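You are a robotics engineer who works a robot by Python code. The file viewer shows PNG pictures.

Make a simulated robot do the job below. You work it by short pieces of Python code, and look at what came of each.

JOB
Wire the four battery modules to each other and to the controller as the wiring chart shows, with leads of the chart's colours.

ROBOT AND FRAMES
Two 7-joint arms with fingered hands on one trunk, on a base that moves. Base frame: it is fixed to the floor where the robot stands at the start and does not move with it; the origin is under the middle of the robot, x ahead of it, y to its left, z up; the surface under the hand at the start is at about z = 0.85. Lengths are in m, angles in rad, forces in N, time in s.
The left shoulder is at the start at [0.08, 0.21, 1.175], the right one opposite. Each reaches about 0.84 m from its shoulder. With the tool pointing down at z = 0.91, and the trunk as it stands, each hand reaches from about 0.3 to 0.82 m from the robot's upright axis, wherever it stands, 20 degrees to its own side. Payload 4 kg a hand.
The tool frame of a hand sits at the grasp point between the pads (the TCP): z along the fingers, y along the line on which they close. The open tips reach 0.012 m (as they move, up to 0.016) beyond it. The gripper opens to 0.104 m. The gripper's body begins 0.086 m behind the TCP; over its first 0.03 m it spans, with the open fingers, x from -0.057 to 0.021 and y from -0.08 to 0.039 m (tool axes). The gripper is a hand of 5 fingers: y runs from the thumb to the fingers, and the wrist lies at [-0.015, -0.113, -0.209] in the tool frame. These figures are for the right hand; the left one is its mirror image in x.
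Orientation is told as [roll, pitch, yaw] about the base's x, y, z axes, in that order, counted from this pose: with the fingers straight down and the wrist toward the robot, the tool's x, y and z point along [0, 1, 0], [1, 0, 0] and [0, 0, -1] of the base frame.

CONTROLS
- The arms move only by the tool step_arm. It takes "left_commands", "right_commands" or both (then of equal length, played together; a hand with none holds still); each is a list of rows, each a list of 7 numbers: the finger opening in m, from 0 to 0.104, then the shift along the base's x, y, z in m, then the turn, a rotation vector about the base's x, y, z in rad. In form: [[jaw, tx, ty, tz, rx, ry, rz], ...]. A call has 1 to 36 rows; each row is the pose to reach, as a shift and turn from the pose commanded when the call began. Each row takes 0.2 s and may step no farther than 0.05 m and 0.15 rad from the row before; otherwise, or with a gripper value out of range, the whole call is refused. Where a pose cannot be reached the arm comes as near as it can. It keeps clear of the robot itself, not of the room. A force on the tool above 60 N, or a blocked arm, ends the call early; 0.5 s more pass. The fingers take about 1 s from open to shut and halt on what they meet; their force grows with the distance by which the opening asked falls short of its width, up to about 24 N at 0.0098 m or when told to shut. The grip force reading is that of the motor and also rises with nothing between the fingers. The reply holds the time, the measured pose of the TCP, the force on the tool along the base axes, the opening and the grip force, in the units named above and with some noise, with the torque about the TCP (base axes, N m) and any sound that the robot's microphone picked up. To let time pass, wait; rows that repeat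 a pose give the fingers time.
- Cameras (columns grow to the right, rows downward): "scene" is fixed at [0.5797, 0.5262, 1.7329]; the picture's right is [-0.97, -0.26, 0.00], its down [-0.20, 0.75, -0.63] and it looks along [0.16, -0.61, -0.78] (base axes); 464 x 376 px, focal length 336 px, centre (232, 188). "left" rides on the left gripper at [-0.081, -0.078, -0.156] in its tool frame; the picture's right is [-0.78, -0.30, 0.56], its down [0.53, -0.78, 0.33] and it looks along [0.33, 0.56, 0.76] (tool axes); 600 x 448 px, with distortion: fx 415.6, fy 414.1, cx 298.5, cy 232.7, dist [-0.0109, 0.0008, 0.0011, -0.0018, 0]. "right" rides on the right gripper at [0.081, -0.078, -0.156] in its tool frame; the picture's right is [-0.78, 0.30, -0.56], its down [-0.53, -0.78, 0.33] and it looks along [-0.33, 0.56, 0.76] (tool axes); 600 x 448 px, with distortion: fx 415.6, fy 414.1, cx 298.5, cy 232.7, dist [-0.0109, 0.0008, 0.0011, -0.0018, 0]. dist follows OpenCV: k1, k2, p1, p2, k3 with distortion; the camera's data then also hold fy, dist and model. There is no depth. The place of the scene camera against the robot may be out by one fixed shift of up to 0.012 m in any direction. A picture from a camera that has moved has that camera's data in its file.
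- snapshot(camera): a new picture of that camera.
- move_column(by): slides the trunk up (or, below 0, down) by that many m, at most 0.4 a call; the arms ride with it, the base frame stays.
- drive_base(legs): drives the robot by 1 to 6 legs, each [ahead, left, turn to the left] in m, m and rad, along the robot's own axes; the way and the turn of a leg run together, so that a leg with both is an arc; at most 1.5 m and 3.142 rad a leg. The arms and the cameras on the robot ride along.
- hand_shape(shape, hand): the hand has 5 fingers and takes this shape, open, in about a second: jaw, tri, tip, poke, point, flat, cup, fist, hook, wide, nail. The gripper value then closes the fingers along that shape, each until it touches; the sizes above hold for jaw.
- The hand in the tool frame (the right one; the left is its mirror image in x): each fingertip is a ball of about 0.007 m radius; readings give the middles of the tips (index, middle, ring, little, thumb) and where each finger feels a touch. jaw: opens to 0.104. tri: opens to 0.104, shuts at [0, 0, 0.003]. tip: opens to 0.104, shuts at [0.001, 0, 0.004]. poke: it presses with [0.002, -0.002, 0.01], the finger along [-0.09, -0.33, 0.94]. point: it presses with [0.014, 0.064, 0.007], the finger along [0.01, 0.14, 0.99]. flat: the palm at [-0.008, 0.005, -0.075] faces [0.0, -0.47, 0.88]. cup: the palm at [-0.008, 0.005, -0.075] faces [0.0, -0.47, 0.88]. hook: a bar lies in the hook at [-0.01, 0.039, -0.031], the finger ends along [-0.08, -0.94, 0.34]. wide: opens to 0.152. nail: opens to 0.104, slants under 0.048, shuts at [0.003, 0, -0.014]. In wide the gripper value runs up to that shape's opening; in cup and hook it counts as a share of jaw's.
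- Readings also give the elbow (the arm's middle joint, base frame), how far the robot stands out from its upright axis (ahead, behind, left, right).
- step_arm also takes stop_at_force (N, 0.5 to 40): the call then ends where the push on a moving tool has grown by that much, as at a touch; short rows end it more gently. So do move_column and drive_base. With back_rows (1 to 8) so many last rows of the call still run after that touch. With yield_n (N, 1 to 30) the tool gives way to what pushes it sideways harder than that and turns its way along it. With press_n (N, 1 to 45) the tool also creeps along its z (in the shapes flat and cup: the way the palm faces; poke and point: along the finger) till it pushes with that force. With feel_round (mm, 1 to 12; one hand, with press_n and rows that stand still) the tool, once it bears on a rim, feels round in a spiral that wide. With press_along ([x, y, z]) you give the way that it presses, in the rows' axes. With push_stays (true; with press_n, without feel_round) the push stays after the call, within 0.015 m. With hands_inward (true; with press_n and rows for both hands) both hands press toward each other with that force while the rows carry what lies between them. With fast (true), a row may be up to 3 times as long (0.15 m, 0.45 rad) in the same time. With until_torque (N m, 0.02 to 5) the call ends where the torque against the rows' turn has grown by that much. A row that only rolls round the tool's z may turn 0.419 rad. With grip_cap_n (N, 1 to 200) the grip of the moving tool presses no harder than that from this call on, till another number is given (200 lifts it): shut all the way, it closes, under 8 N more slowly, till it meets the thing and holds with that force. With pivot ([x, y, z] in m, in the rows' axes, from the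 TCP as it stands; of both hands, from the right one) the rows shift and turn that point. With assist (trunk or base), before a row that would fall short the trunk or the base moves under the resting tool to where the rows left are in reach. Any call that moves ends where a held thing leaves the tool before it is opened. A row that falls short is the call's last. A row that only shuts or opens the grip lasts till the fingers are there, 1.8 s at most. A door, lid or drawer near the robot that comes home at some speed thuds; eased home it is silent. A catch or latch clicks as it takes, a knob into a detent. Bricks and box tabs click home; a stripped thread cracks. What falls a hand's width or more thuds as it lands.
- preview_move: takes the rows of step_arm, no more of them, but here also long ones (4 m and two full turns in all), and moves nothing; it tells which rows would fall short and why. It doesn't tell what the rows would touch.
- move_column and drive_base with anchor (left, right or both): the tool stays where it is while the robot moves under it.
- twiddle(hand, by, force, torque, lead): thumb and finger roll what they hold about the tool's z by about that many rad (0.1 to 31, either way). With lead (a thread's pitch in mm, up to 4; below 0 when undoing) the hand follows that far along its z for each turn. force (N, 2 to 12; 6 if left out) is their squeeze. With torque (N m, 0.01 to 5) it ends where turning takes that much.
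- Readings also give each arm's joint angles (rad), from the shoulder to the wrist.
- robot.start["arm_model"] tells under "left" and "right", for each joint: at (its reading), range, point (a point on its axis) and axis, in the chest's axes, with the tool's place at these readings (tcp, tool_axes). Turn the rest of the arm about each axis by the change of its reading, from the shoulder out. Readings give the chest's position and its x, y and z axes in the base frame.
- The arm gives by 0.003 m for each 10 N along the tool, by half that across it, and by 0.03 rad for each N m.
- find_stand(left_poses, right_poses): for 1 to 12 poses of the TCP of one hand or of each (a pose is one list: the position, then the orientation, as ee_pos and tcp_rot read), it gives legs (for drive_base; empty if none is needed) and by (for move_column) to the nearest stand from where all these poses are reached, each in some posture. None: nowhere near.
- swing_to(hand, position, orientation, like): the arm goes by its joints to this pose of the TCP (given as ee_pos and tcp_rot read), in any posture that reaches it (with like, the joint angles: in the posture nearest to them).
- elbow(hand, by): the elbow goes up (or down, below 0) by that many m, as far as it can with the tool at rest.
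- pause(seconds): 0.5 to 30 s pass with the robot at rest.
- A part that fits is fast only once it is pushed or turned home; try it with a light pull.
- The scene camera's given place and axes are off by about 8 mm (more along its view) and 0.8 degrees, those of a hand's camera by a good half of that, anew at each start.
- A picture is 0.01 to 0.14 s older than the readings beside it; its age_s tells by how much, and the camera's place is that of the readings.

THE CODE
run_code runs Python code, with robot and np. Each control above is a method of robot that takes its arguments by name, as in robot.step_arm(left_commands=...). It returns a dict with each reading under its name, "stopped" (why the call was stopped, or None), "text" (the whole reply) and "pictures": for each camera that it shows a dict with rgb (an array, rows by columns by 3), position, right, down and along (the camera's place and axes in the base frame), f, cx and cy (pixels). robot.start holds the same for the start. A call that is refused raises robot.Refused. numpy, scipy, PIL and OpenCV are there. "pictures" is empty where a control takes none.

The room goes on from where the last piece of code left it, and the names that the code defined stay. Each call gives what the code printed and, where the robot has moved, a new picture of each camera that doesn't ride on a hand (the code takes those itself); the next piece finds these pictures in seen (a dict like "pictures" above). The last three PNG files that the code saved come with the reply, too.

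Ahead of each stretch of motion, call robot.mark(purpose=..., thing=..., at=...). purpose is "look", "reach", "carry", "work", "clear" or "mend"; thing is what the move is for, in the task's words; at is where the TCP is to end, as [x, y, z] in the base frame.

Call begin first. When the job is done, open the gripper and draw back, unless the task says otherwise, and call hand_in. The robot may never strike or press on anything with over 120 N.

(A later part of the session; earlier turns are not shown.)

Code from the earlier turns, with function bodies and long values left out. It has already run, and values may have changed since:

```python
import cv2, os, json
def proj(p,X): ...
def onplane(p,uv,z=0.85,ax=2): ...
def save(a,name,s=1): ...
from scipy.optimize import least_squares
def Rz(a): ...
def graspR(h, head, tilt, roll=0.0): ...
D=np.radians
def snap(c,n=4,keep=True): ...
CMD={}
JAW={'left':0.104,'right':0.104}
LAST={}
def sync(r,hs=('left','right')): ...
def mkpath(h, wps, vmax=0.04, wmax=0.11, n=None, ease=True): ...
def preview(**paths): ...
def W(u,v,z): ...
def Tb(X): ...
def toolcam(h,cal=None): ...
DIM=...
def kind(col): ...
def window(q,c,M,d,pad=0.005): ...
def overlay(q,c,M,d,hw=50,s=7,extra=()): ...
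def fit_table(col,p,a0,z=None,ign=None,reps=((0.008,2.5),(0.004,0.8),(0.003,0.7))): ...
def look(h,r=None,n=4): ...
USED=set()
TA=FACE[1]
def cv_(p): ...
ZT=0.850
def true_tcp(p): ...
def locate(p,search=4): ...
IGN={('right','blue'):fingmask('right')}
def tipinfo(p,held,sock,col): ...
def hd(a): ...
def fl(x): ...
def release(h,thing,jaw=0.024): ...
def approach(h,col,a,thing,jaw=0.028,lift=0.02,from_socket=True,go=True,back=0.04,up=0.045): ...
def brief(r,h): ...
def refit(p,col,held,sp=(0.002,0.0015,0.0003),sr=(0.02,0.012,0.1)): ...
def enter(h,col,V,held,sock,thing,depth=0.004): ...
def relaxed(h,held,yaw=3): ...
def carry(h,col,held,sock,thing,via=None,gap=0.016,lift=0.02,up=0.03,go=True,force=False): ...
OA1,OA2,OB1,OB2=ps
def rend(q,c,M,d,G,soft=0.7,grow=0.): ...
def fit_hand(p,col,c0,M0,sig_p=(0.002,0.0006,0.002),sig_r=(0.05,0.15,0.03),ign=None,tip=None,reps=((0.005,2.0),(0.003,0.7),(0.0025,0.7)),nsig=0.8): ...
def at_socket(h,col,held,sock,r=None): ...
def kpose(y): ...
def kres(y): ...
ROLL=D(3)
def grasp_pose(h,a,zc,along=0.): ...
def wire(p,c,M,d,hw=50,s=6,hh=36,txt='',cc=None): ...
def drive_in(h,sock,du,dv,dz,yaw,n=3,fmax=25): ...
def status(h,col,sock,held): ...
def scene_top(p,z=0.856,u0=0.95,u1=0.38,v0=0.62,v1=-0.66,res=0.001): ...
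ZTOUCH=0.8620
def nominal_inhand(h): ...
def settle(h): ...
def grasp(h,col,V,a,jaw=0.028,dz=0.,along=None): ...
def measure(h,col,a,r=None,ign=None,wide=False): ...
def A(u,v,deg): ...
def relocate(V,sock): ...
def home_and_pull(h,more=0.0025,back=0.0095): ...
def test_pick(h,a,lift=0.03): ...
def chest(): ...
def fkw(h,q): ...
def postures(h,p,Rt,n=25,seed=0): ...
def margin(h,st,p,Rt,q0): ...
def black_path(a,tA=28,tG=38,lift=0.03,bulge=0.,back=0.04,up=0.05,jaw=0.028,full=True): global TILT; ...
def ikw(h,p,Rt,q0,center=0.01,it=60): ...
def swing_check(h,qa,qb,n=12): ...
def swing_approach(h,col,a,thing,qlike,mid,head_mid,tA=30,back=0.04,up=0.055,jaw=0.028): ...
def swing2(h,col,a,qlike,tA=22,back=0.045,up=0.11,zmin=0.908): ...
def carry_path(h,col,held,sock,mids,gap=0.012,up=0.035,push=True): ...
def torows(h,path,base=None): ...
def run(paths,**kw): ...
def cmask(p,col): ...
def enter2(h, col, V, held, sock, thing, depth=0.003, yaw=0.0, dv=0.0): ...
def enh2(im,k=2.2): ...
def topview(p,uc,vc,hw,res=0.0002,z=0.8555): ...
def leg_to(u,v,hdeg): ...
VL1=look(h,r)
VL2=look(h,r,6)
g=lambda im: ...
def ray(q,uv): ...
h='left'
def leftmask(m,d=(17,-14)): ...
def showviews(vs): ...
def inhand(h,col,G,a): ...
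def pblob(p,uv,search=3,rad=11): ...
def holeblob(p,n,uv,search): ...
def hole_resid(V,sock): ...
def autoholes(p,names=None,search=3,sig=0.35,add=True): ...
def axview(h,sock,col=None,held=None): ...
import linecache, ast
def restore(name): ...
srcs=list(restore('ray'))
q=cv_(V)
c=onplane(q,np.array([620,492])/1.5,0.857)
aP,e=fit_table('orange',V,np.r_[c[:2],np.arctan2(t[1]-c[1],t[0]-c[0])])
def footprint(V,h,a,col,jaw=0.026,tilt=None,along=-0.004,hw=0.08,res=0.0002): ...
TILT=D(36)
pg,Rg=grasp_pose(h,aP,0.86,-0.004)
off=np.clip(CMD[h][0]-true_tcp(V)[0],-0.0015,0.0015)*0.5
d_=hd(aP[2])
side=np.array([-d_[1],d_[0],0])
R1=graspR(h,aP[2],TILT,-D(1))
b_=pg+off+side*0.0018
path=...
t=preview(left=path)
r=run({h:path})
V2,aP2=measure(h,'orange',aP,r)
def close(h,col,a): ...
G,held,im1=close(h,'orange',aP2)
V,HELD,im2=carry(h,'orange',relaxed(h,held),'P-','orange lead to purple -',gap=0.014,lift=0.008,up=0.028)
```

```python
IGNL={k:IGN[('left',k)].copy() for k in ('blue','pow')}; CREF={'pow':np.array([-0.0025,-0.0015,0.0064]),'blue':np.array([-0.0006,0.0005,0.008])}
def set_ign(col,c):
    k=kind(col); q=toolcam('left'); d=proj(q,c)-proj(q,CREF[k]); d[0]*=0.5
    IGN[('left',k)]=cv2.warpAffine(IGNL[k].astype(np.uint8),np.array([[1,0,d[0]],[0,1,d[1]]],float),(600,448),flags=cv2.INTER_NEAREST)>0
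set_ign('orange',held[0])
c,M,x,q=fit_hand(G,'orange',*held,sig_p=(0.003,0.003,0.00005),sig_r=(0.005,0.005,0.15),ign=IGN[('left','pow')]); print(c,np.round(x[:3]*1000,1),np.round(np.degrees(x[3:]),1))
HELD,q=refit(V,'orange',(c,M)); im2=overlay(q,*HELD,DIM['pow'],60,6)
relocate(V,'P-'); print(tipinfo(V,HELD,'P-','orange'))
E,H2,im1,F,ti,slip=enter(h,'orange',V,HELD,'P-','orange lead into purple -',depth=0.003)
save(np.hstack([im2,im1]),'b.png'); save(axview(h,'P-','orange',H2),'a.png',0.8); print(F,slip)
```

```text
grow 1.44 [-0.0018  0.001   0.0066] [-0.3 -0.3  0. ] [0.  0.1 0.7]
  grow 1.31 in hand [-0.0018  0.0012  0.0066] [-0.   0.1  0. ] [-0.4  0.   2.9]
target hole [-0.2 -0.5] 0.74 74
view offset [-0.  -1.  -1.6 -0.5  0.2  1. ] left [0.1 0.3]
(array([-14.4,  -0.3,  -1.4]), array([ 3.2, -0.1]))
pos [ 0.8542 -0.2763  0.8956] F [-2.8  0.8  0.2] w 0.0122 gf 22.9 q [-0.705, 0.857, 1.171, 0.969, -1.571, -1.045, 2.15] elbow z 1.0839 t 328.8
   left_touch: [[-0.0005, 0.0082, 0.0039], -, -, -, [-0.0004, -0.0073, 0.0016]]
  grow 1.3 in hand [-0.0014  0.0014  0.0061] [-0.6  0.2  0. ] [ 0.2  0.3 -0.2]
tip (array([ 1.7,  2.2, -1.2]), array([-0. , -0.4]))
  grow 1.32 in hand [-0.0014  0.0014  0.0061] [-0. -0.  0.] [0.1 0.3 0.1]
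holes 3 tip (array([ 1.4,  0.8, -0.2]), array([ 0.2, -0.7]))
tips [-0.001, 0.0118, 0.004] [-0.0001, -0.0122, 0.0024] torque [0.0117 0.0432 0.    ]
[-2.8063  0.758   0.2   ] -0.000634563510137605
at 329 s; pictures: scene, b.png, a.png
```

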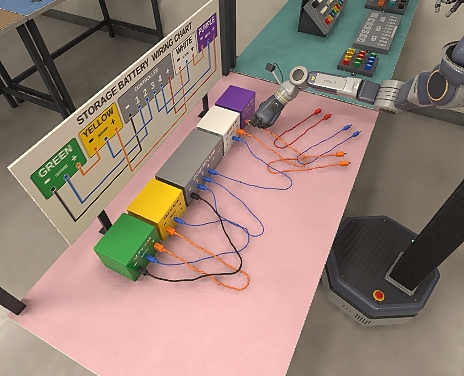

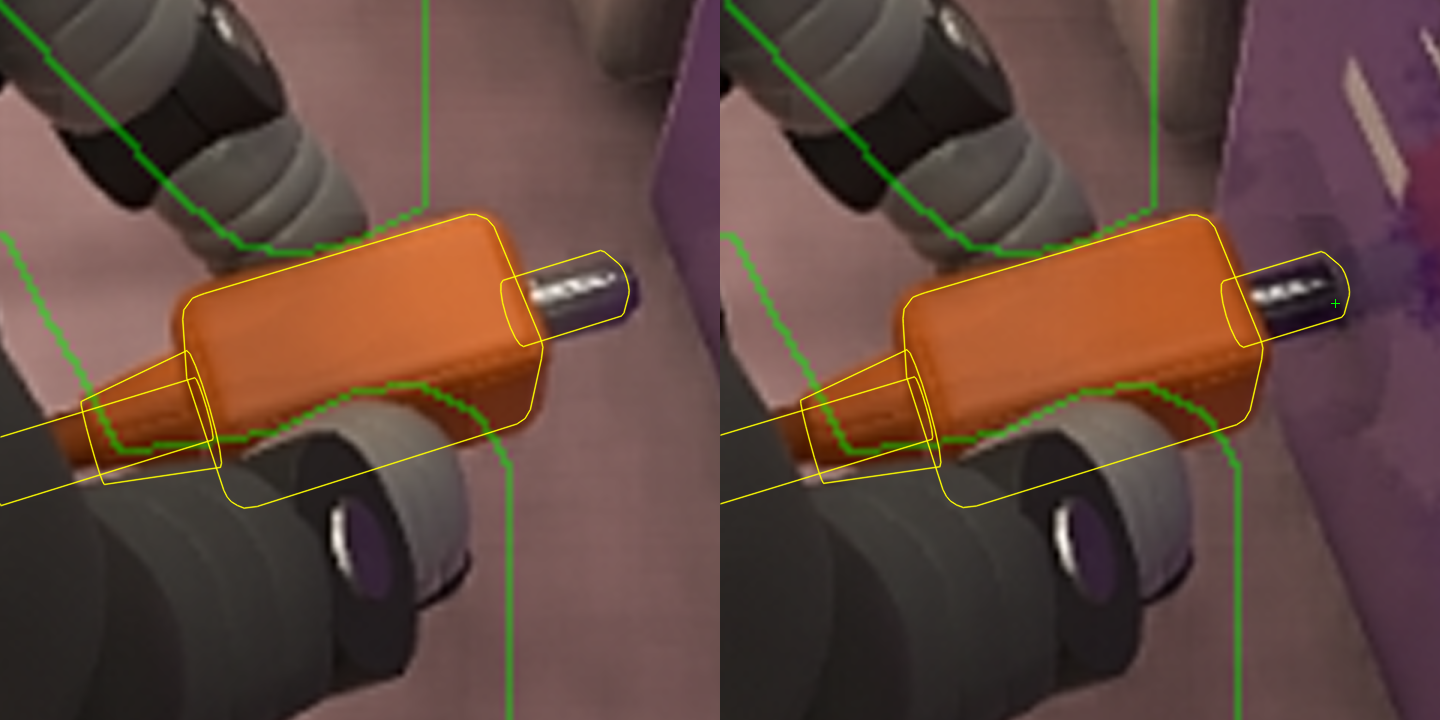

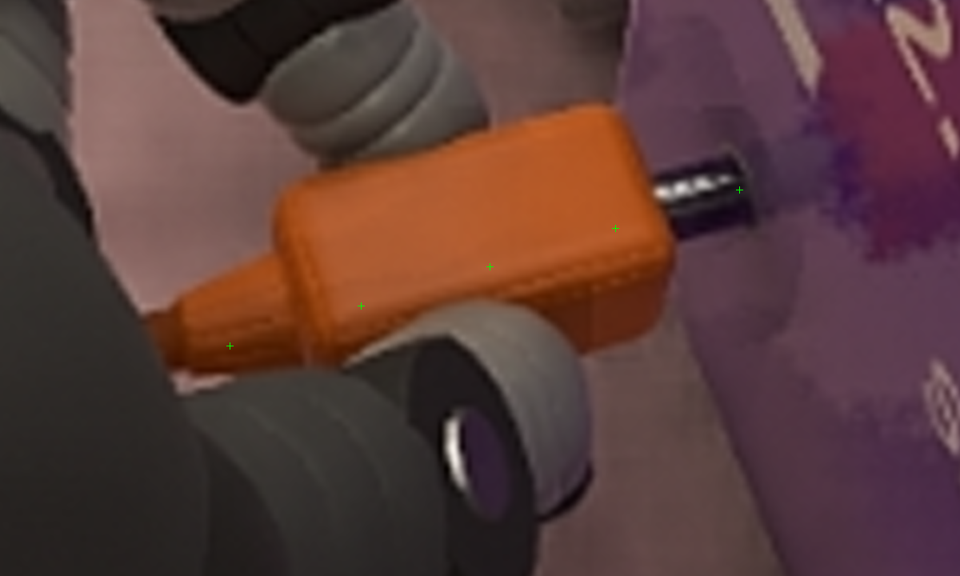

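```python
r=drive_in(h,'P-',0.0062,-0.0012,0,D(4))
i0=axview(h,'P-','orange',H2); Fq=Tb(r['left_ft_force'])
if Fq[0]>-12.5 and 'snap' not in r['text']:
    r=drive_in(h,'P-',0.0068,-0.0008,0,D(2.5))
if 'snap' in r['text']:
    r=home_and_pull(h,back=0.0105); USED.add('P-')
i1=axview(h,'P-','orange',H2); save(np.vstack([i0,i1]),'a.png',0.8)
```

```text
pos [ 0.8594 -0.2759  0.8963] F [-7.9  2.2  0.4] w 0.0105 gf 24.6 q [-0.651, 0.892, 1.138, 0.871, -1.627, -1.107, 2.253] elbow z 1.0922 t 329.9
   left_touch: [[-0.0006, 0.0095, 0.0034], -, -, -, [0.0018, -0.0057, 0.0018]]
  grow 1.24 in hand [-0.0002  0.0016  0.0052] [-1.5  0.2  0. ] [ 0.3  0.4 -7.1]
holes 2 tip (array([ 3.7,  0.5, -0.1]), array([-3., -1.]))
tips [-0.001, 0.0118, 0.004] [0.0018, -0.0111, 0.0021] torque [-0.049  -0.0099  0.04  ]
pos [ 0.8633 -0.2787  0.8957] F [-11.    1.1   0.5] w 0.0106 gf 24.4 q [-0.606, 0.92, 1.112, 0.791, -1.66, -1.143, 2.325] elbow z 1.0947 t 330.9
   left_touch: [[0.0005, 0.0085, 0.0047], -, -, -, [0.0005, -0.0065, 0.0021]]
   heard: snap
pos [ 0.8609 -0.2785  0.8949] F [ 0.2  2.8 -0.4] w 0.0109 gf 23.9 q [-0.63, 0.904, 1.115, 0.824, -1.646, -1.138, 2.316] elbow z 1.0946 t 331.9
   left_touch: [[-0.0013, 0.0095, 0.0048], -, -, -, [-0.0014, -0.0058, 0.0023]]
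  grow 1.53 in hand [-0.0016  0.0016  0.0063] [0.3 0.2 0.1] [ 0.7  0.4 -3.4]
holes 1 tip (array([ 8.9,  1.2, -0.9]), array([ 2.6, -0.5]))
tips [-0.001, 0.0118, 0.004] [-0.0009, -0.0112, 0.0016] torque [ 0.055  -0.0195 -0.02  ]
at 332 s; pictures: scene, a.png
```

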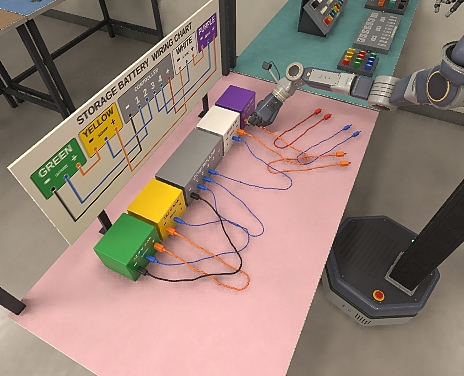

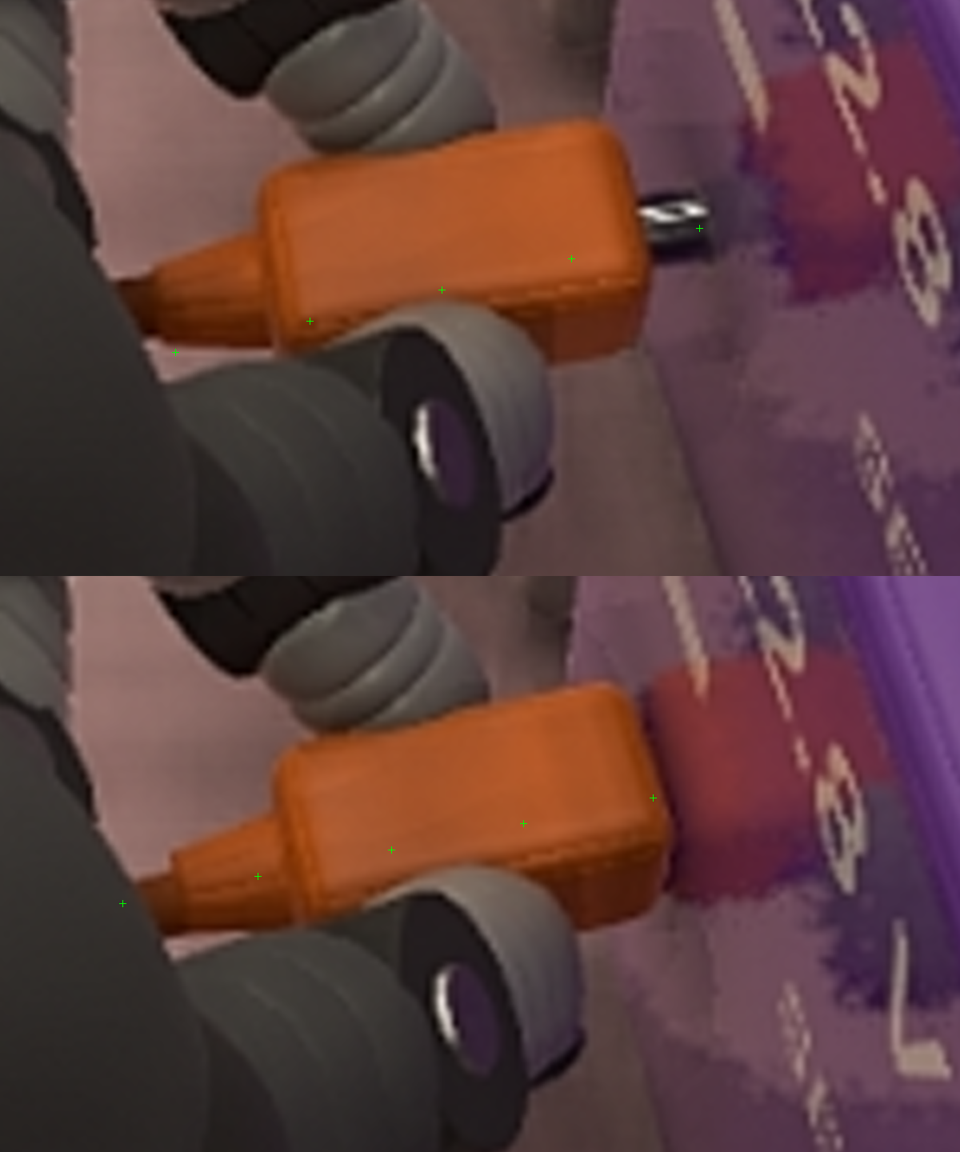

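```python
p=snap('scene',10); save(scene_top(p),'a.png')
def fitdims(V,col,a):
    d0=dict(DIM[kind(col)]); q=cv_(V); cm=cmask(V,col); w=window(q,np.r_[a[:2],ZT+d0['H']/2],Rz(a[2]),d0,0.004); yy,xx=np.nonzero(w); Gd=np.c_[xx,yy].astype(float); m=cm[w]
    def res(y):
        d=dict(d0); d['L']=y[3]; d['W']=d['H']=y[4]; d['r']=y[5]; d['Lc']=y[6]; d['r1']=y[7]; d['r2']=y[8]
        return rend(q,np.r_[y[:2],ZT+d['H']/2],Rz(y[2]),d,Gd,0.6,0.5)-m
    s=least_squares(res,np.r_[a,d0['L'],d0['W'],d0['r'],d0['Lc'],d0['r1'],d0['r2']],x_scale=[.001,.001,.05]+[.001]*6,max_nfev=30); return np.round(s.x[3:]*1000,1),np.degrees(s.x[2]-TA).round(1),np.sqrt(np.mean(s.fun**2)).round(3)
for vw,a in ((VL1,OB1),(VL1,OB2),(VL2,OB1),(VL2,OB2),(V2,aP2)): print(fitdims(vw,'orange',a))
```

```text
(array([26.4, 14. ,  2. , 20.2,  4.8, -0. ]), np.float64(-84.1), np.float64(0.056))
(array([26.3, 13.9,  1.9,  8.7,  4.8,  2.8]), np.float64(-89.2), np.float64(0.056))
(array([26.4, 14.2,  2.2,  8.2,  4.8,  2.9]), np.float64(-84.2), np.float64(0.099))
(array([25.8, 13.9,  1.5,  9.1,  5. ,  2.7]), np.float64(-89.3), np.float64(0.099))
(array([27.8, 15. ,  3.1,  8.4,  4.9,  3.2]), np.float64(-76.4), np.float64(0.109))
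at 332 s; pictures: a.png
```

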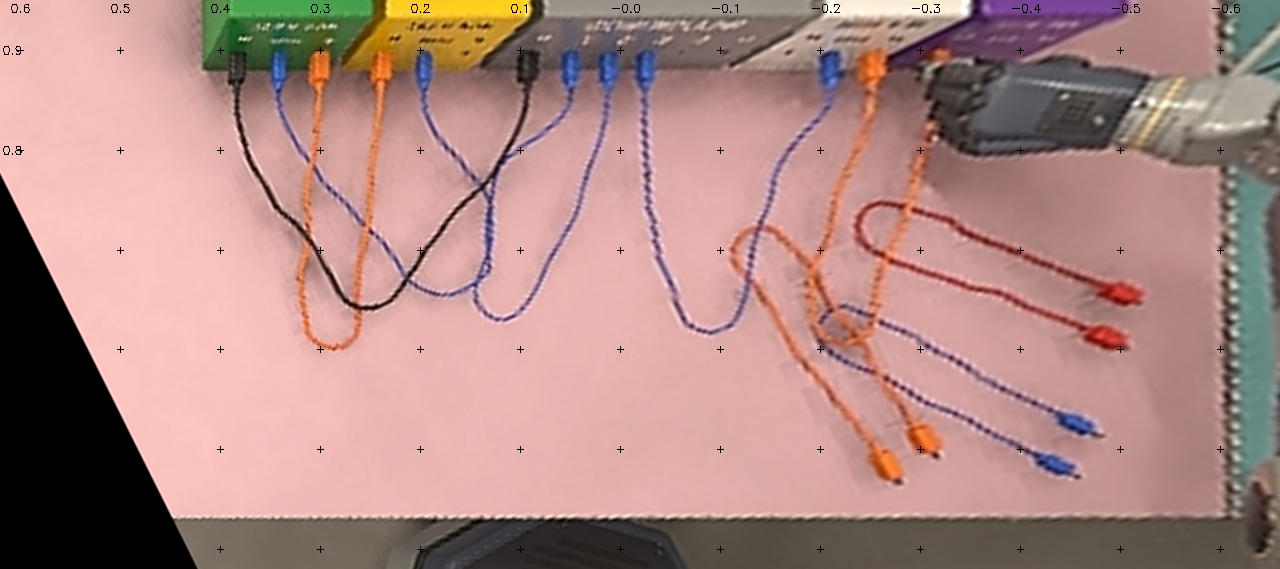

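```python
DIM['pow'].update(L=0.0272,r=0.0025,Lp=0.0089,Lc=0.0085,W=0.0142,H=0.014)
OC1,e1=fit_table('orange',p,A(0.484,-0.264,-146)); OC2,e2=fit_table('orange',p,A(0.510,-0.302,-146))
for a in (OC1,OC2): print(Tb(np.r_[a[:2],0]),np.degrees(a[2]-TA))
TILT=D(36); h='left'
release(h,'orange lead in purple -',0.024)
out=approach(h,'orange',OC2,'last orange lead, first plug',lift=0.04,back=0.035,up=0.048)
if out: V,aP=out; save(footprint(V,h,aP,'orange'),'b.png'); print(Tb(LAST['left_elbow']))
```

```text
[ 0.4852 -0.2643  0.    ] -146.88550931027373
[ 0.5107 -0.3025  0.    ] -144.23570828298853
27 every row is in reach
pos [ 0.5398 -0.2804  0.9089] F [ 0.  -0.6 -0.9] w 0.029 gf 0.0 q [-1.487, -0.185, 1.803, 1.752, 1.031, -1.768, -0.534] elbow z 0.9953 t 339.2
holes 0 None
plug [ 0.5095 -0.2967] -146.86641083001112 moved [-0.   5.9 -2.6] err 0.273
[ 0.2979 -0.1127  0.9953]
at 339 s; pictures: scene, a.png, b.png
```

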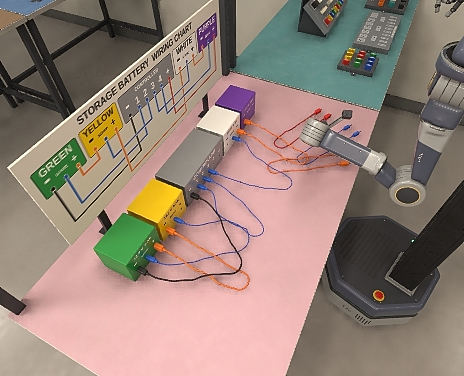

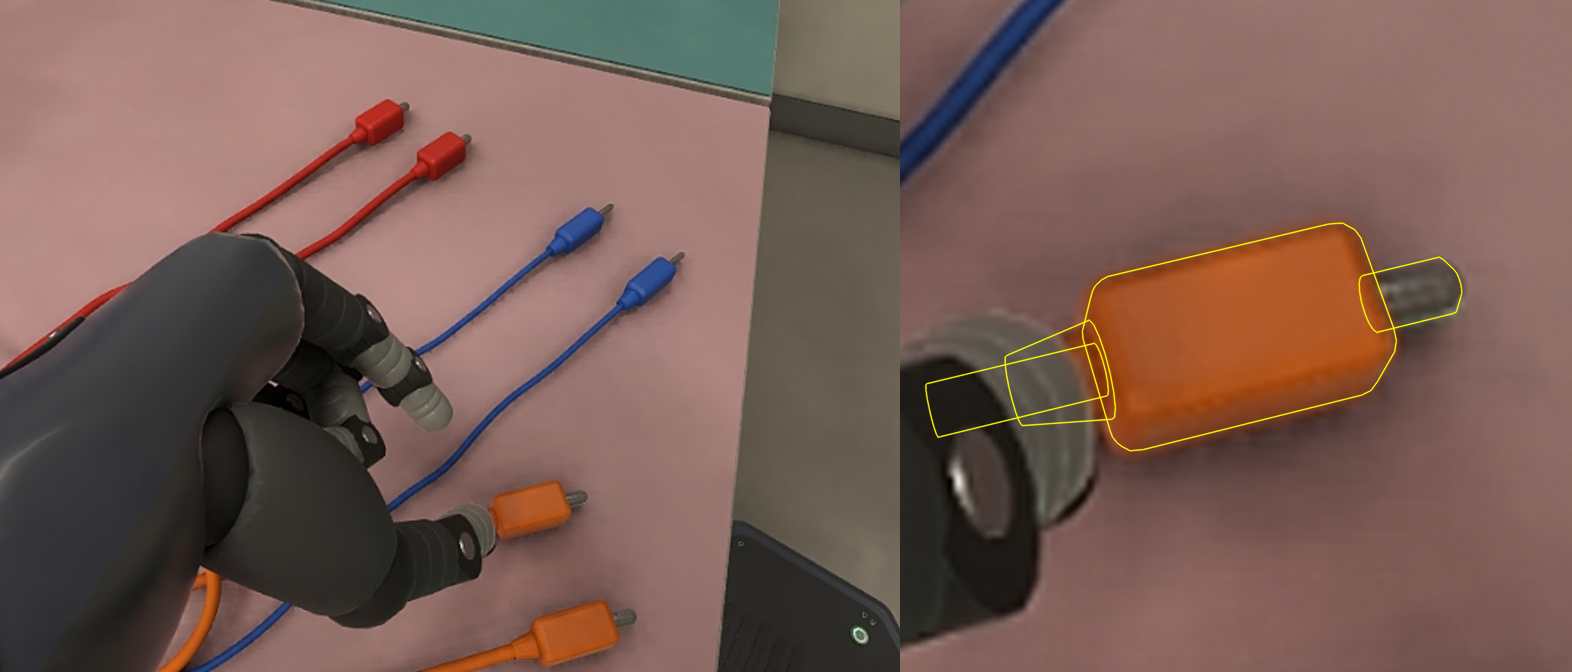

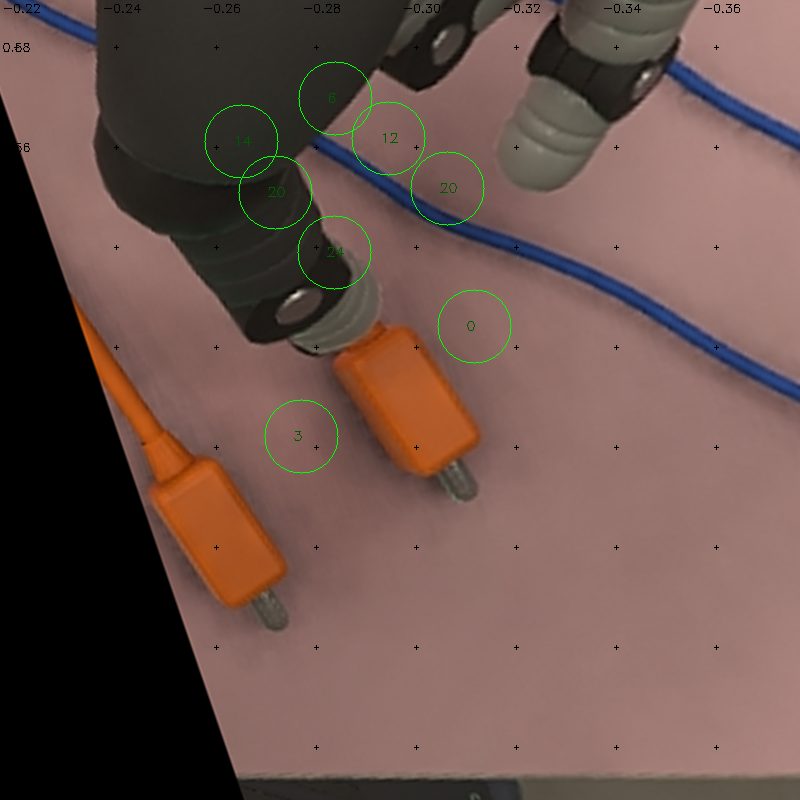

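```python
ZTOUCH=0.8622
def pickL(col,V,aP,jaw=0.028):
    G,held,im=grasp('left',col,V,aP,jaw=jaw)
    for i in range(2):
        set_ign(col,held[0])
        c,M,x,q=fit_hand(G,col,*held,sig_p=(0.003,0.003,0.00003),sig_r=(0.003,0.003,0.15),ign=IGN[('left',kind(col))]); held=(c,M)
    print('refit',c,np.round(x[:3]*1000,1),np.round(np.degrees(x[3:]),1))
    return G,held,overlay(q,c,M,DIM[kind(col)],60,6)
def bringL(col,held,sock,thing,mids,gap=0.014,up=0.035):
    h='left'; path,pp=carry_path(h,col,relaxed(h,held),sock,mids,gap=gap,up=up)
    t=preview(left=pp); print(len(path),t.split('\n')[0])
    if 'every row' not in t: return None,held,None
    robot.mark(purpose="carry",thing=thing,at=fl(path[-1][0]))
    r=run({h:path}); brief(r,h)
    return at_socket(h,col,held,sock,r)
G,held,im1=pickL('orange',V,aP)
assert 0.005<LAST['left_grip_width']<0.0145
V,HELD,im2=bringL('orange',held,'W-','last orange lead to white -',[(0.545,-0.17,0.915,-115,36),(0.66,-0.085,0.95,-58,36),(0.765,-0.11,0.935,-14,36)])
if V is not None: save(V['rgb'],'a.png',1.5); save(np.hstack([im1,im2]),'b.png'); p=snap('scene',6); save(scene_top(p),'c.png')
else: save(im1,'b.png')
```

```text
pos [ 0.5153 -0.294   0.8618] F [ 0.6 -0.5  0.8] w 0.0129 gf 11.8 q [-1.0, -0.188, 1.243, 1.688, 1.009, -1.653, -0.651] elbow z 0.9933 t 341.9
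   left_touch: [[-0.0005, 0.0079, 0.0043], -, -, -, [-0.001, -0.0066, 0.0016]]
holes 0 None tcp [ 0.5133 -0.2945  0.8621] pic 0.8621 read 0.8618 expected 0.861
  grow 1.25 z 0.8613 in hand [-0.0024  0.0008  0.0071] [1.8 0.9 0. ] [-0.8  0.   0.8]
tips in plug frame [-0.0027  0.0105  0.0012] [-0.0042 -0.0123  0.0043]
  grow 1.22   grow 1.22 refit [-0.0025  0.0009  0.0071] [ 0. -0.  0.] [-0.  0. -0.]
25 every row is in reach
pos [ 0.8371 -0.1375  0.8934] F [ 0.1 -0.5  0.2] w 0.0121 gf 10.8 q [-0.337, 0.483, 0.637, 1.26, -0.976, -1.155, 1.941] elbow z 1.0133 t 347.4
   left_touch: [[-0.0008, 0.0081, 0.004], -, -, -, [0.0, -0.007, 0.0022]]
([('C4', [-0.1, -0.1]), ('C+', [0.1, 0.2])], array([ 0. , -2.6, -0.9, -0.1,  0.1, -0.2]))
  grow 0.8 in hand [-0.0024  0.0007  0.0071] [-0.  -0.2 -0. ] [-1.2  0.  -2.7]
tip (array([-13.6,  -1.1,  -2.1]), array([-1.5,  0.1]))
at 347 s; pictures: scene, a.png, b.png, c.png
```

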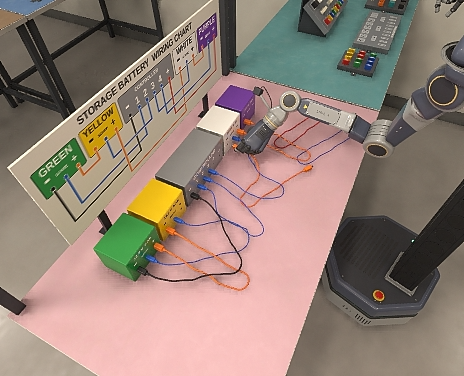

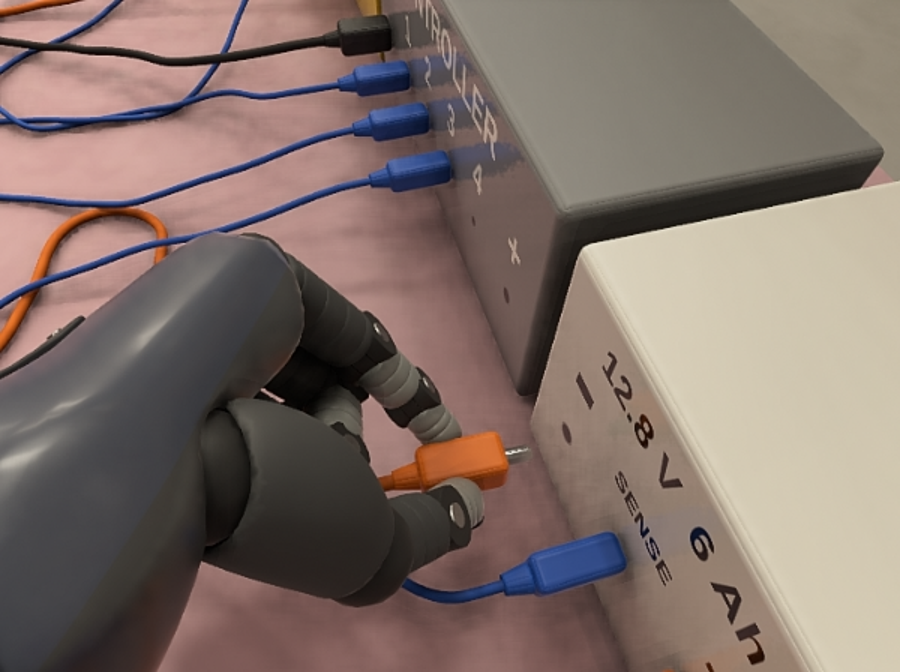

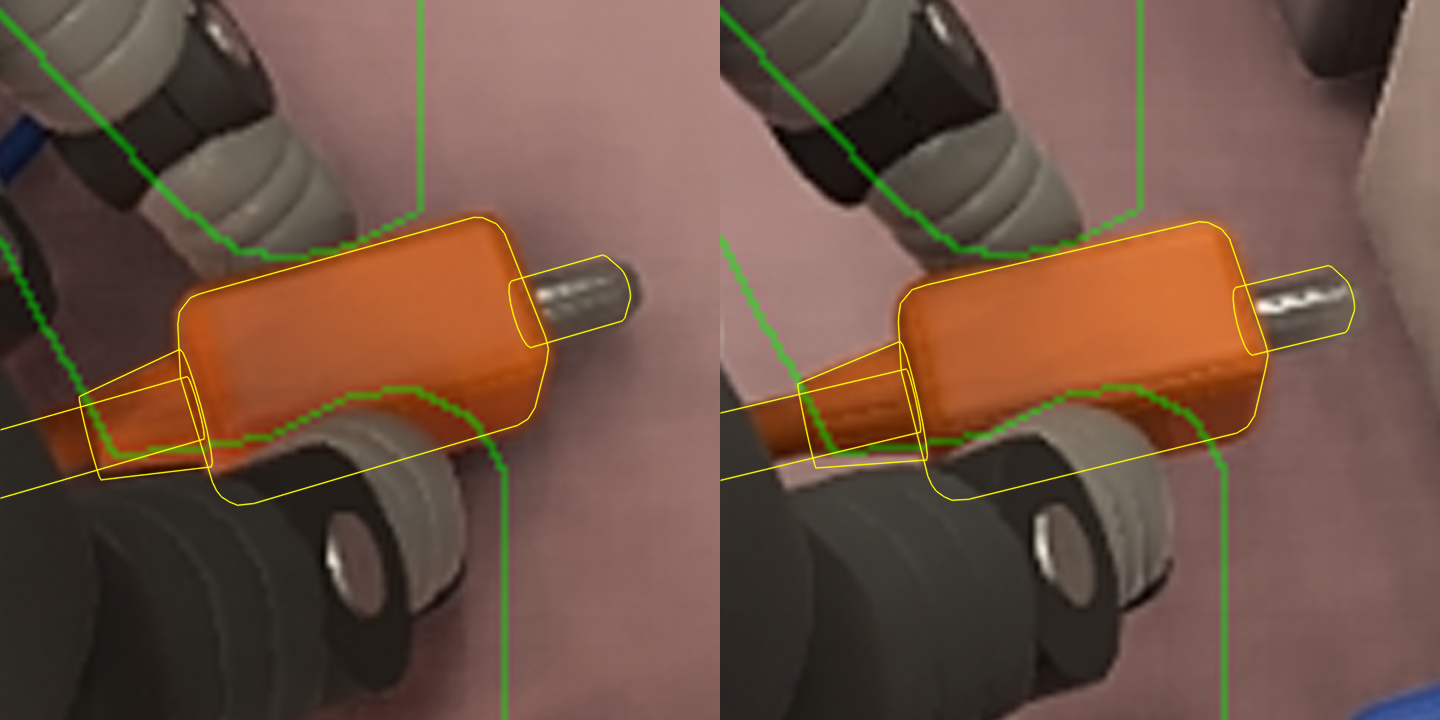

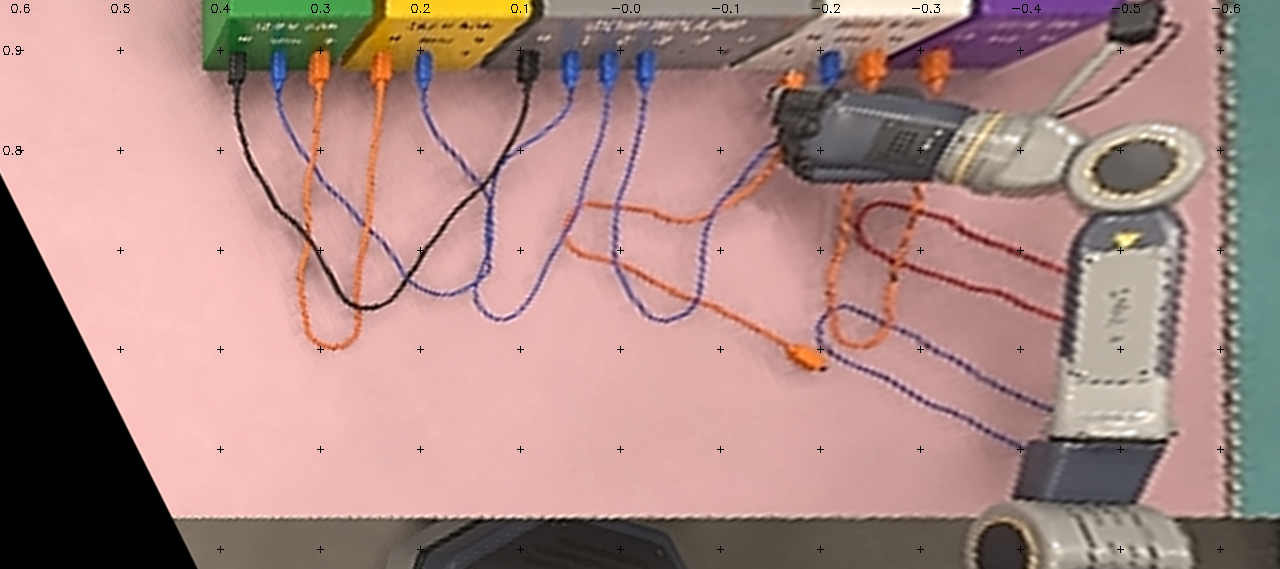

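```python
relocate(V,'W-'); print(tipinfo(V,HELD,'W-','orange'))
E,H2,im1,F,ti,slip=enter(h,'orange',V,HELD,'W-','last orange lead into white -',depth=0.003)
save(axview(h,'W-','orange',H2),'a.png',0.8); print(F,slip)
```

```text
target hole [-0.2 -0.7] 0.51 52
view offset [-0.3 -3.1 -0.4  0.1  0.  -0.2] left [0.1 0.3]
(array([-13.7,  -1.5,  -1.8]), array([-1.5,  0.1]))
pos [ 0.853  -0.1374  0.8952] F [-3.5  1.1 -0.9] w 0.0129 gf 18.1 q [-0.321, 0.559, 0.656, 1.164, -1.063, -1.141, 1.981] elbow z 1.0241 t 349.3
   left_touch: [[-0.0013, 0.0079, 0.0034], -, -, -, [0.0004, -0.007, 0.0021]]
  grow 0.66 in hand [-0.0022  0.0008  0.0069] [-0.3  0.1  0. ] [-1.   0.1  2.6]
tip (array([ 1.4,  1.1, -0.3]), array([ 2.8, -0.2]))
  grow 0.62 in hand [-0.0022  0.0008  0.0069] [ 0. -0.  0.] [-0.9  0.1  0. ]
holes 2 tip (array([ 1.2,  1. , -0.3]), array([ 2.8, -0.3]))
tips [-0.0014, 0.0117, 0.0033] [0.0004, -0.0133, 0.0017] torque [ 0.002  -0.0098  0.02  ]
[-3.4936  1.129  -0.9   ] -0.0003190303577476559
at 349 s; pictures: scene, a.png
```

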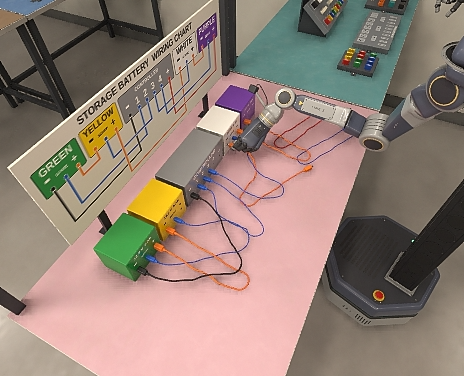

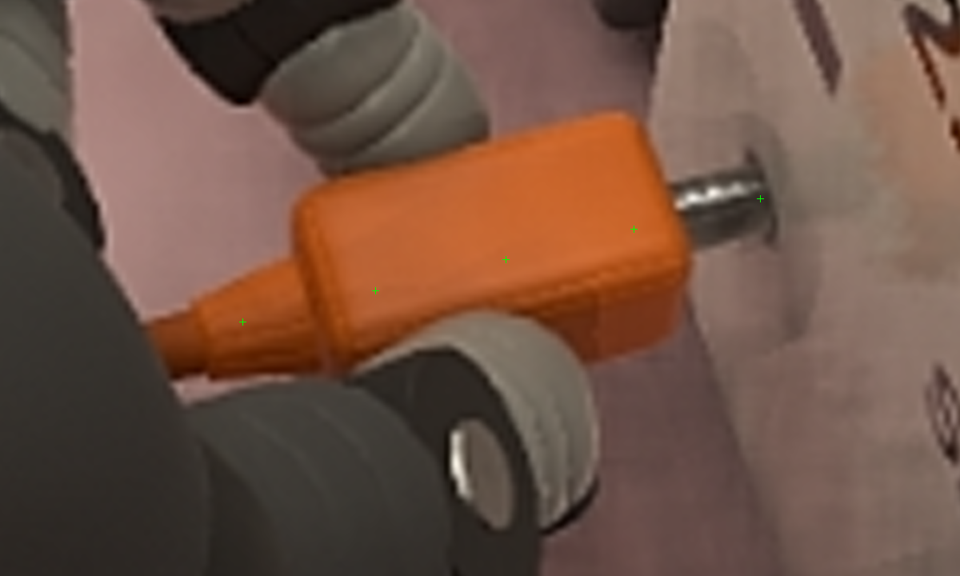

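```python
def finishL(sock,col,H2,dv1=-0.001,y1=3,dv2=-0.0008,y2=2.5):
    h='left'
    r=drive_in(h,sock,0.0062,dv1,0,D(y1))
    i0=axview(h,sock,col,H2); Fq=Tb(r['left_ft_force']); ok=False
    if Fq[0]>-12.5 and 'snap' not in r['text']:
        r=drive_in(h,sock,0.007,dv2,0,D(y2))
    if 'snap' in r['text']:
        r=home_and_pull(h,back=0.011); USED.add(sock); ok=True
    i1=axview(h,sock,col,H2); save(np.vstack([i0,i1]),'a.png',0.8); print('SEATED' if ok else 'NOT SEATED'); return ok
ok=finishL('W-','orange',H2,dv1=-0.0003,y1=2,dv2=-0.0006,y2=2.5)
```

```text
pos [ 0.8559 -0.1359  0.8964] F [-7.2  1.   0.1] w 0.0113 gf 24.2 q [-0.305, 0.593, 0.653, 1.117, -1.093, -1.161, 2.018] elbow z 1.028 t 350.2
   left_touch: [[-0.0004, 0.008, 0.004], -, -, -, [0.0009, -0.0058, 0.0024]]
  grow 0.05 in hand [-0.0015  0.0015  0.0064] [-0.9  0.7  0. ] [-0.5  0.2 -6.9]
holes 2 tip (array([3.6, 0.6, 0.1]), array([-2.2, -0.6]))
tips [-0.0015, 0.0123, 0.0048] [0.0024, -0.0112, 0.0026] torque [0.0098 0.002  0.    ]
pos [ 0.863  -0.1372  0.8951] F [-12.7   1.2  -0.3] w 0.0114 gf 23.8 q [-0.286, 0.641, 0.644, 1.045, -1.136, -1.187, 2.077] elbow z 1.038 t 351.2
   left_touch: [[-0.0007, 0.0088, 0.0045], -, -, -, [0.0004, -0.0058, 0.0019]]
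   heard: snap
pos [ 0.8598 -0.1393  0.8957] F [ 0.1  1.4 -1.4] w 0.0113 gf 24.1 q [-0.302, 0.616, 0.646, 1.082, -1.122, -1.187, 2.07] elbow z 1.0349 t 352.4
   left_touch: [[-0.0007, 0.0078, 0.0031], -, -, -, [-0.0008, -0.0072, 0.0017]]
  grow 0.79 in hand [-0.0026  0.0011  0.0072] [0.6 0.3 0. ] [-0.6  0.1 -2. ]
holes 2 tip (array([ 8.7,  1.7, -1.1]), array([ 5. , -0.6]))
tips [-0.0015, 0.0123, 0.0048] [-0.0015, -0.0124, 0.0027] torque [ 0.0099 -0.049  -0.06  ]
SEATED
at 352 s; pictures: scene, a.png
```

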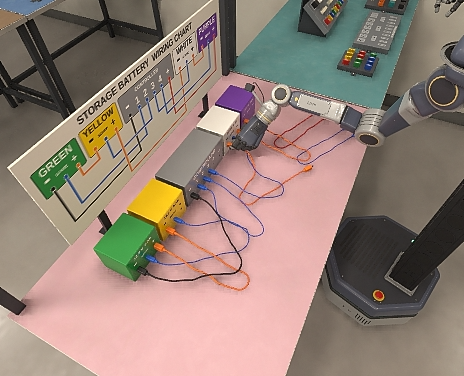

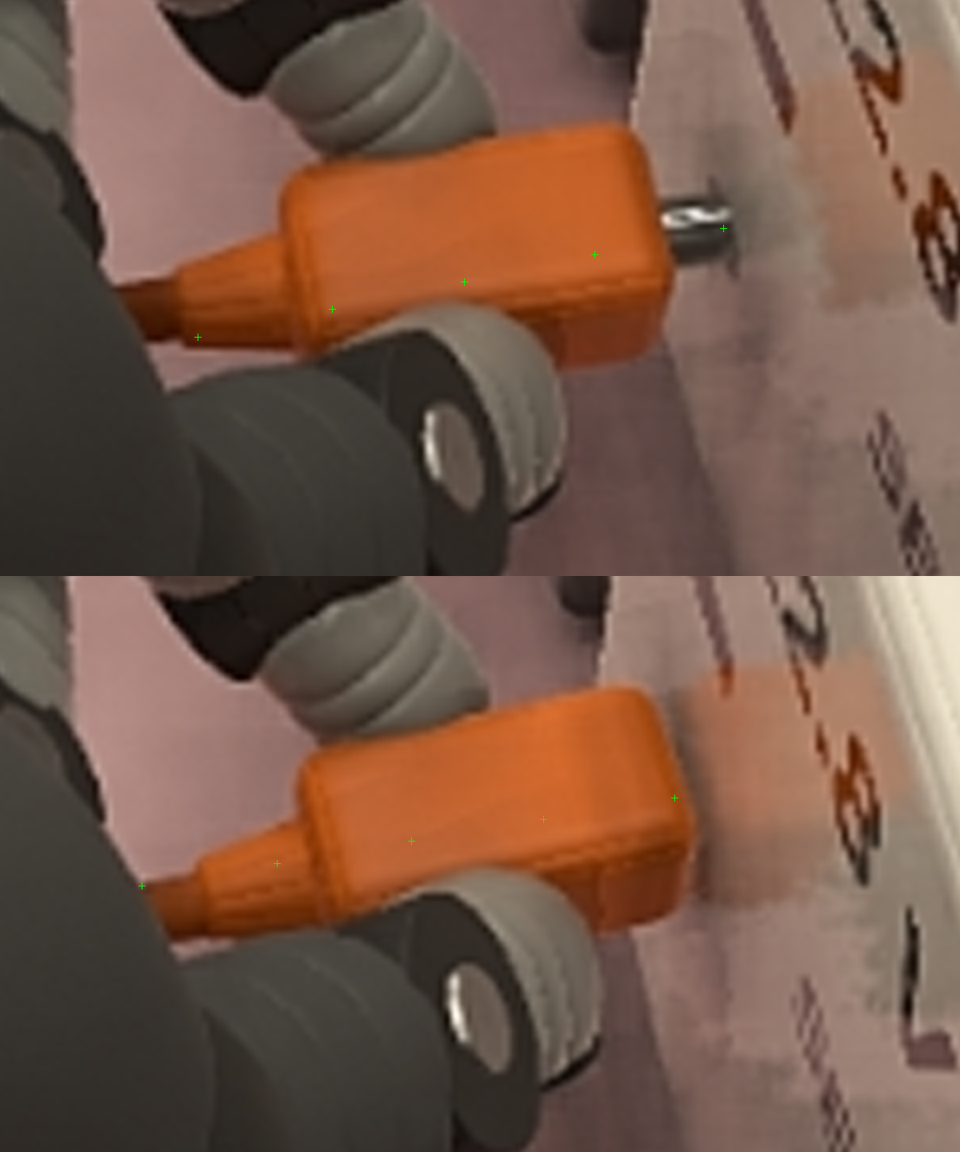

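```python
p=snap('scene',8); a,e=fit_table('orange',p,A(0.592,-0.185,-120)); print(Tb(np.r_[a[:2],0]),np.degrees(a[2]-TA),e); a[:2]+=W(0,0.004,0)[:2]
release(h,'last orange lead in white -',0.024)
out=approach(h,'orange',a,'last orange lead, second plug',lift=0.03,back=0.04,up=0.046)
if out: V,aP=out; save(footprint(V,h,aP,'orange'),'b.png')
```

```text
[ 0.5923 -0.1849  0.    ] -121.2911823840572 0.1428240012938238
23 every row is in reach
pos [ 0.6142 -0.1438  0.907 ] F [0.2 0.5 0.3] w 0.0263 gf 0.2 q [0.328, 0.307, 0.686, 1.531, 0.642, -2.012, -0.794] elbow z 0.9966 t 359.0
holes 0 None
plug [ 0.5901 -0.1812] -122.02491137643078 moved [-2.3  0.2 -0.7] err 0.092
at 359 s; pictures: scene, a.png, b.png
```

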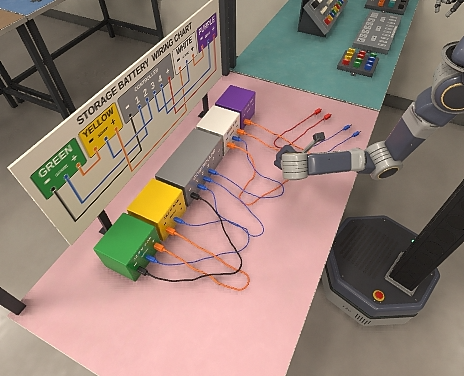

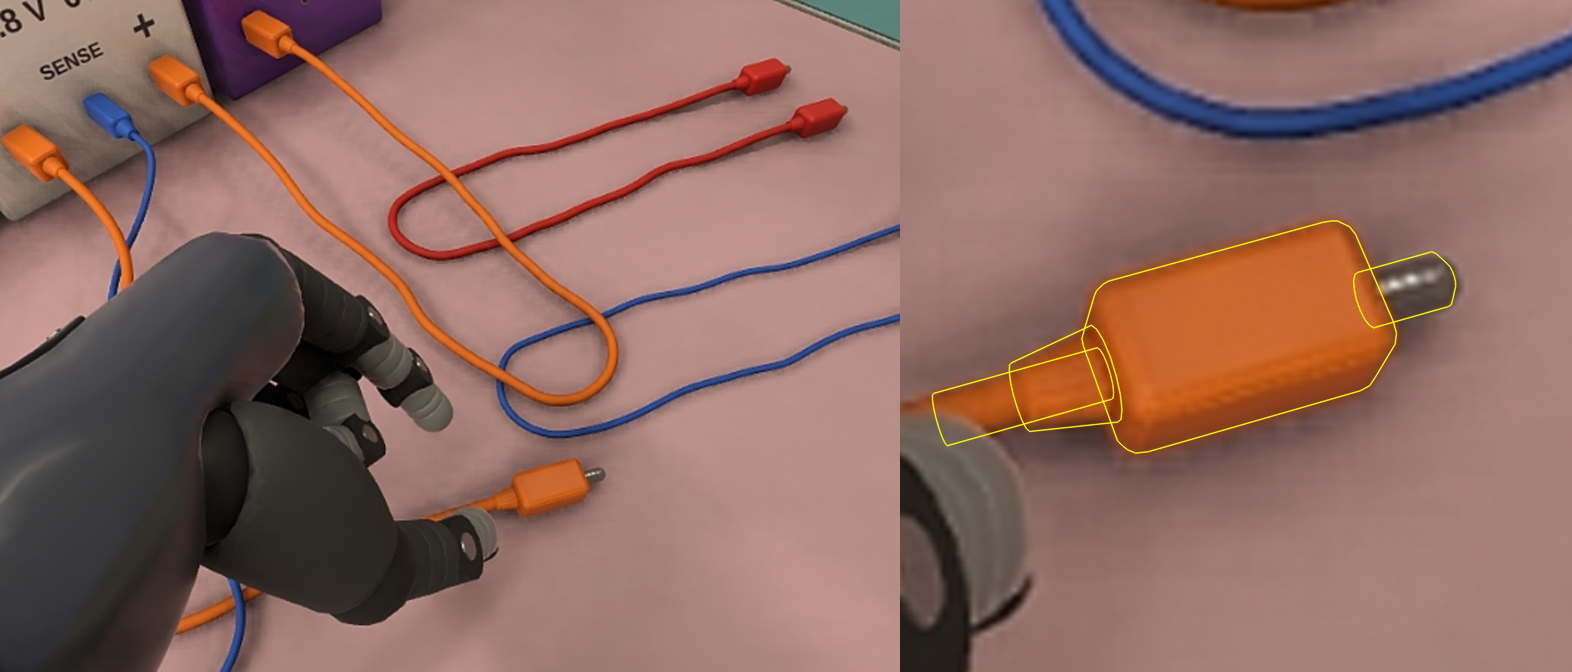

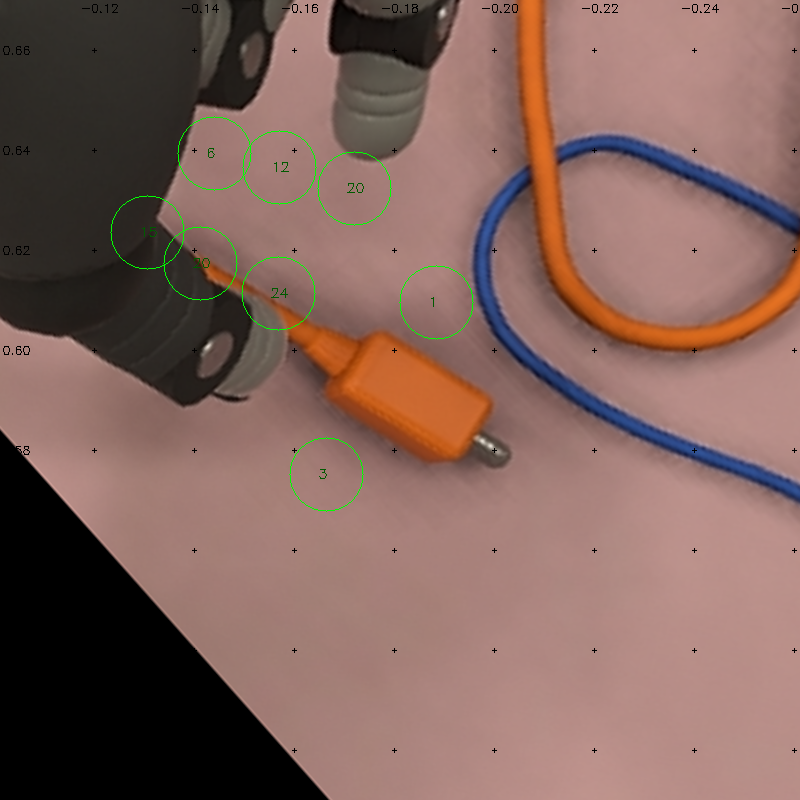

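```python
G,held,im1=pickL('orange',V,aP,jaw=0.024)
assert 0.005<LAST['left_grip_width']<0.0145
V,HELD,im2=bringL('orange',held,'Y+','last orange lead to yellow +',[(0.575,-0.03,0.915,-98,36),(0.635,0.115,0.945,-52,36),(0.76,0.168,0.94,-12,36)])
if V is not None: save(V['rgb'],'a.png',1.5); save(np.hstack([im1,im2]),'b.png'); p=snap('scene',6); save(scene_top(p),'c.png')
else: save(im1,'b.png')
```

```text
pos [ 0.5953 -0.1758  0.8618] F [-0.3 -0.5  0.7] w 0.0104 gf 11.0 q [0.222, 0.143, 0.674, 1.531, 0.726, -1.84, -0.801] elbow z 0.9908 t 361.6
   left_touch: [[0.0006, 0.0077, 0.0038], -, -, -, [0.0002, -0.0069, 0.0026]]
holes 0 None tcp [ 0.5935 -0.1784  0.8617] pic 0.8617 read 0.8618 expected 0.861
  grow 1.23 z 0.8613 in hand [-0.0019  0.0007  0.0066] [1.2 2.  0. ] [-0.2  0.1 -3.4]
tips in plug frame [-0.0035  0.0107  0.0011] [-0.0032 -0.0127  0.0024]
  grow 1.22   grow 1.22 refit [-0.0019  0.0007  0.0066] [-0. -0.  0.] [-0.  0.  0.]
22 every row is in reach
pos [0.8385 0.1714 0.8936] F [ 0.   0.3 -0.5] w 0.0093 gf 11.0 q [0.394, 0.742, 0.857, 0.976, -0.66, -0.7, 1.1] elbow z 1.0568 t 366.6
   left_touch: [[0.0002, 0.0086, 0.0041], -, -, -, [-0.0003, -0.0057, 0.0025]]
([], None)
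  grow 0.33 in hand [-0.0027  0.0015  0.007 ] [0.8 0.8 0.1] [-1.3 -0.1 -1.5]
tip (array([-13.2,  -1.7,  -0.8]), array([-3.2,  0.2]))
at 367 s; pictures: scene, a.png, b.png, c.png
```

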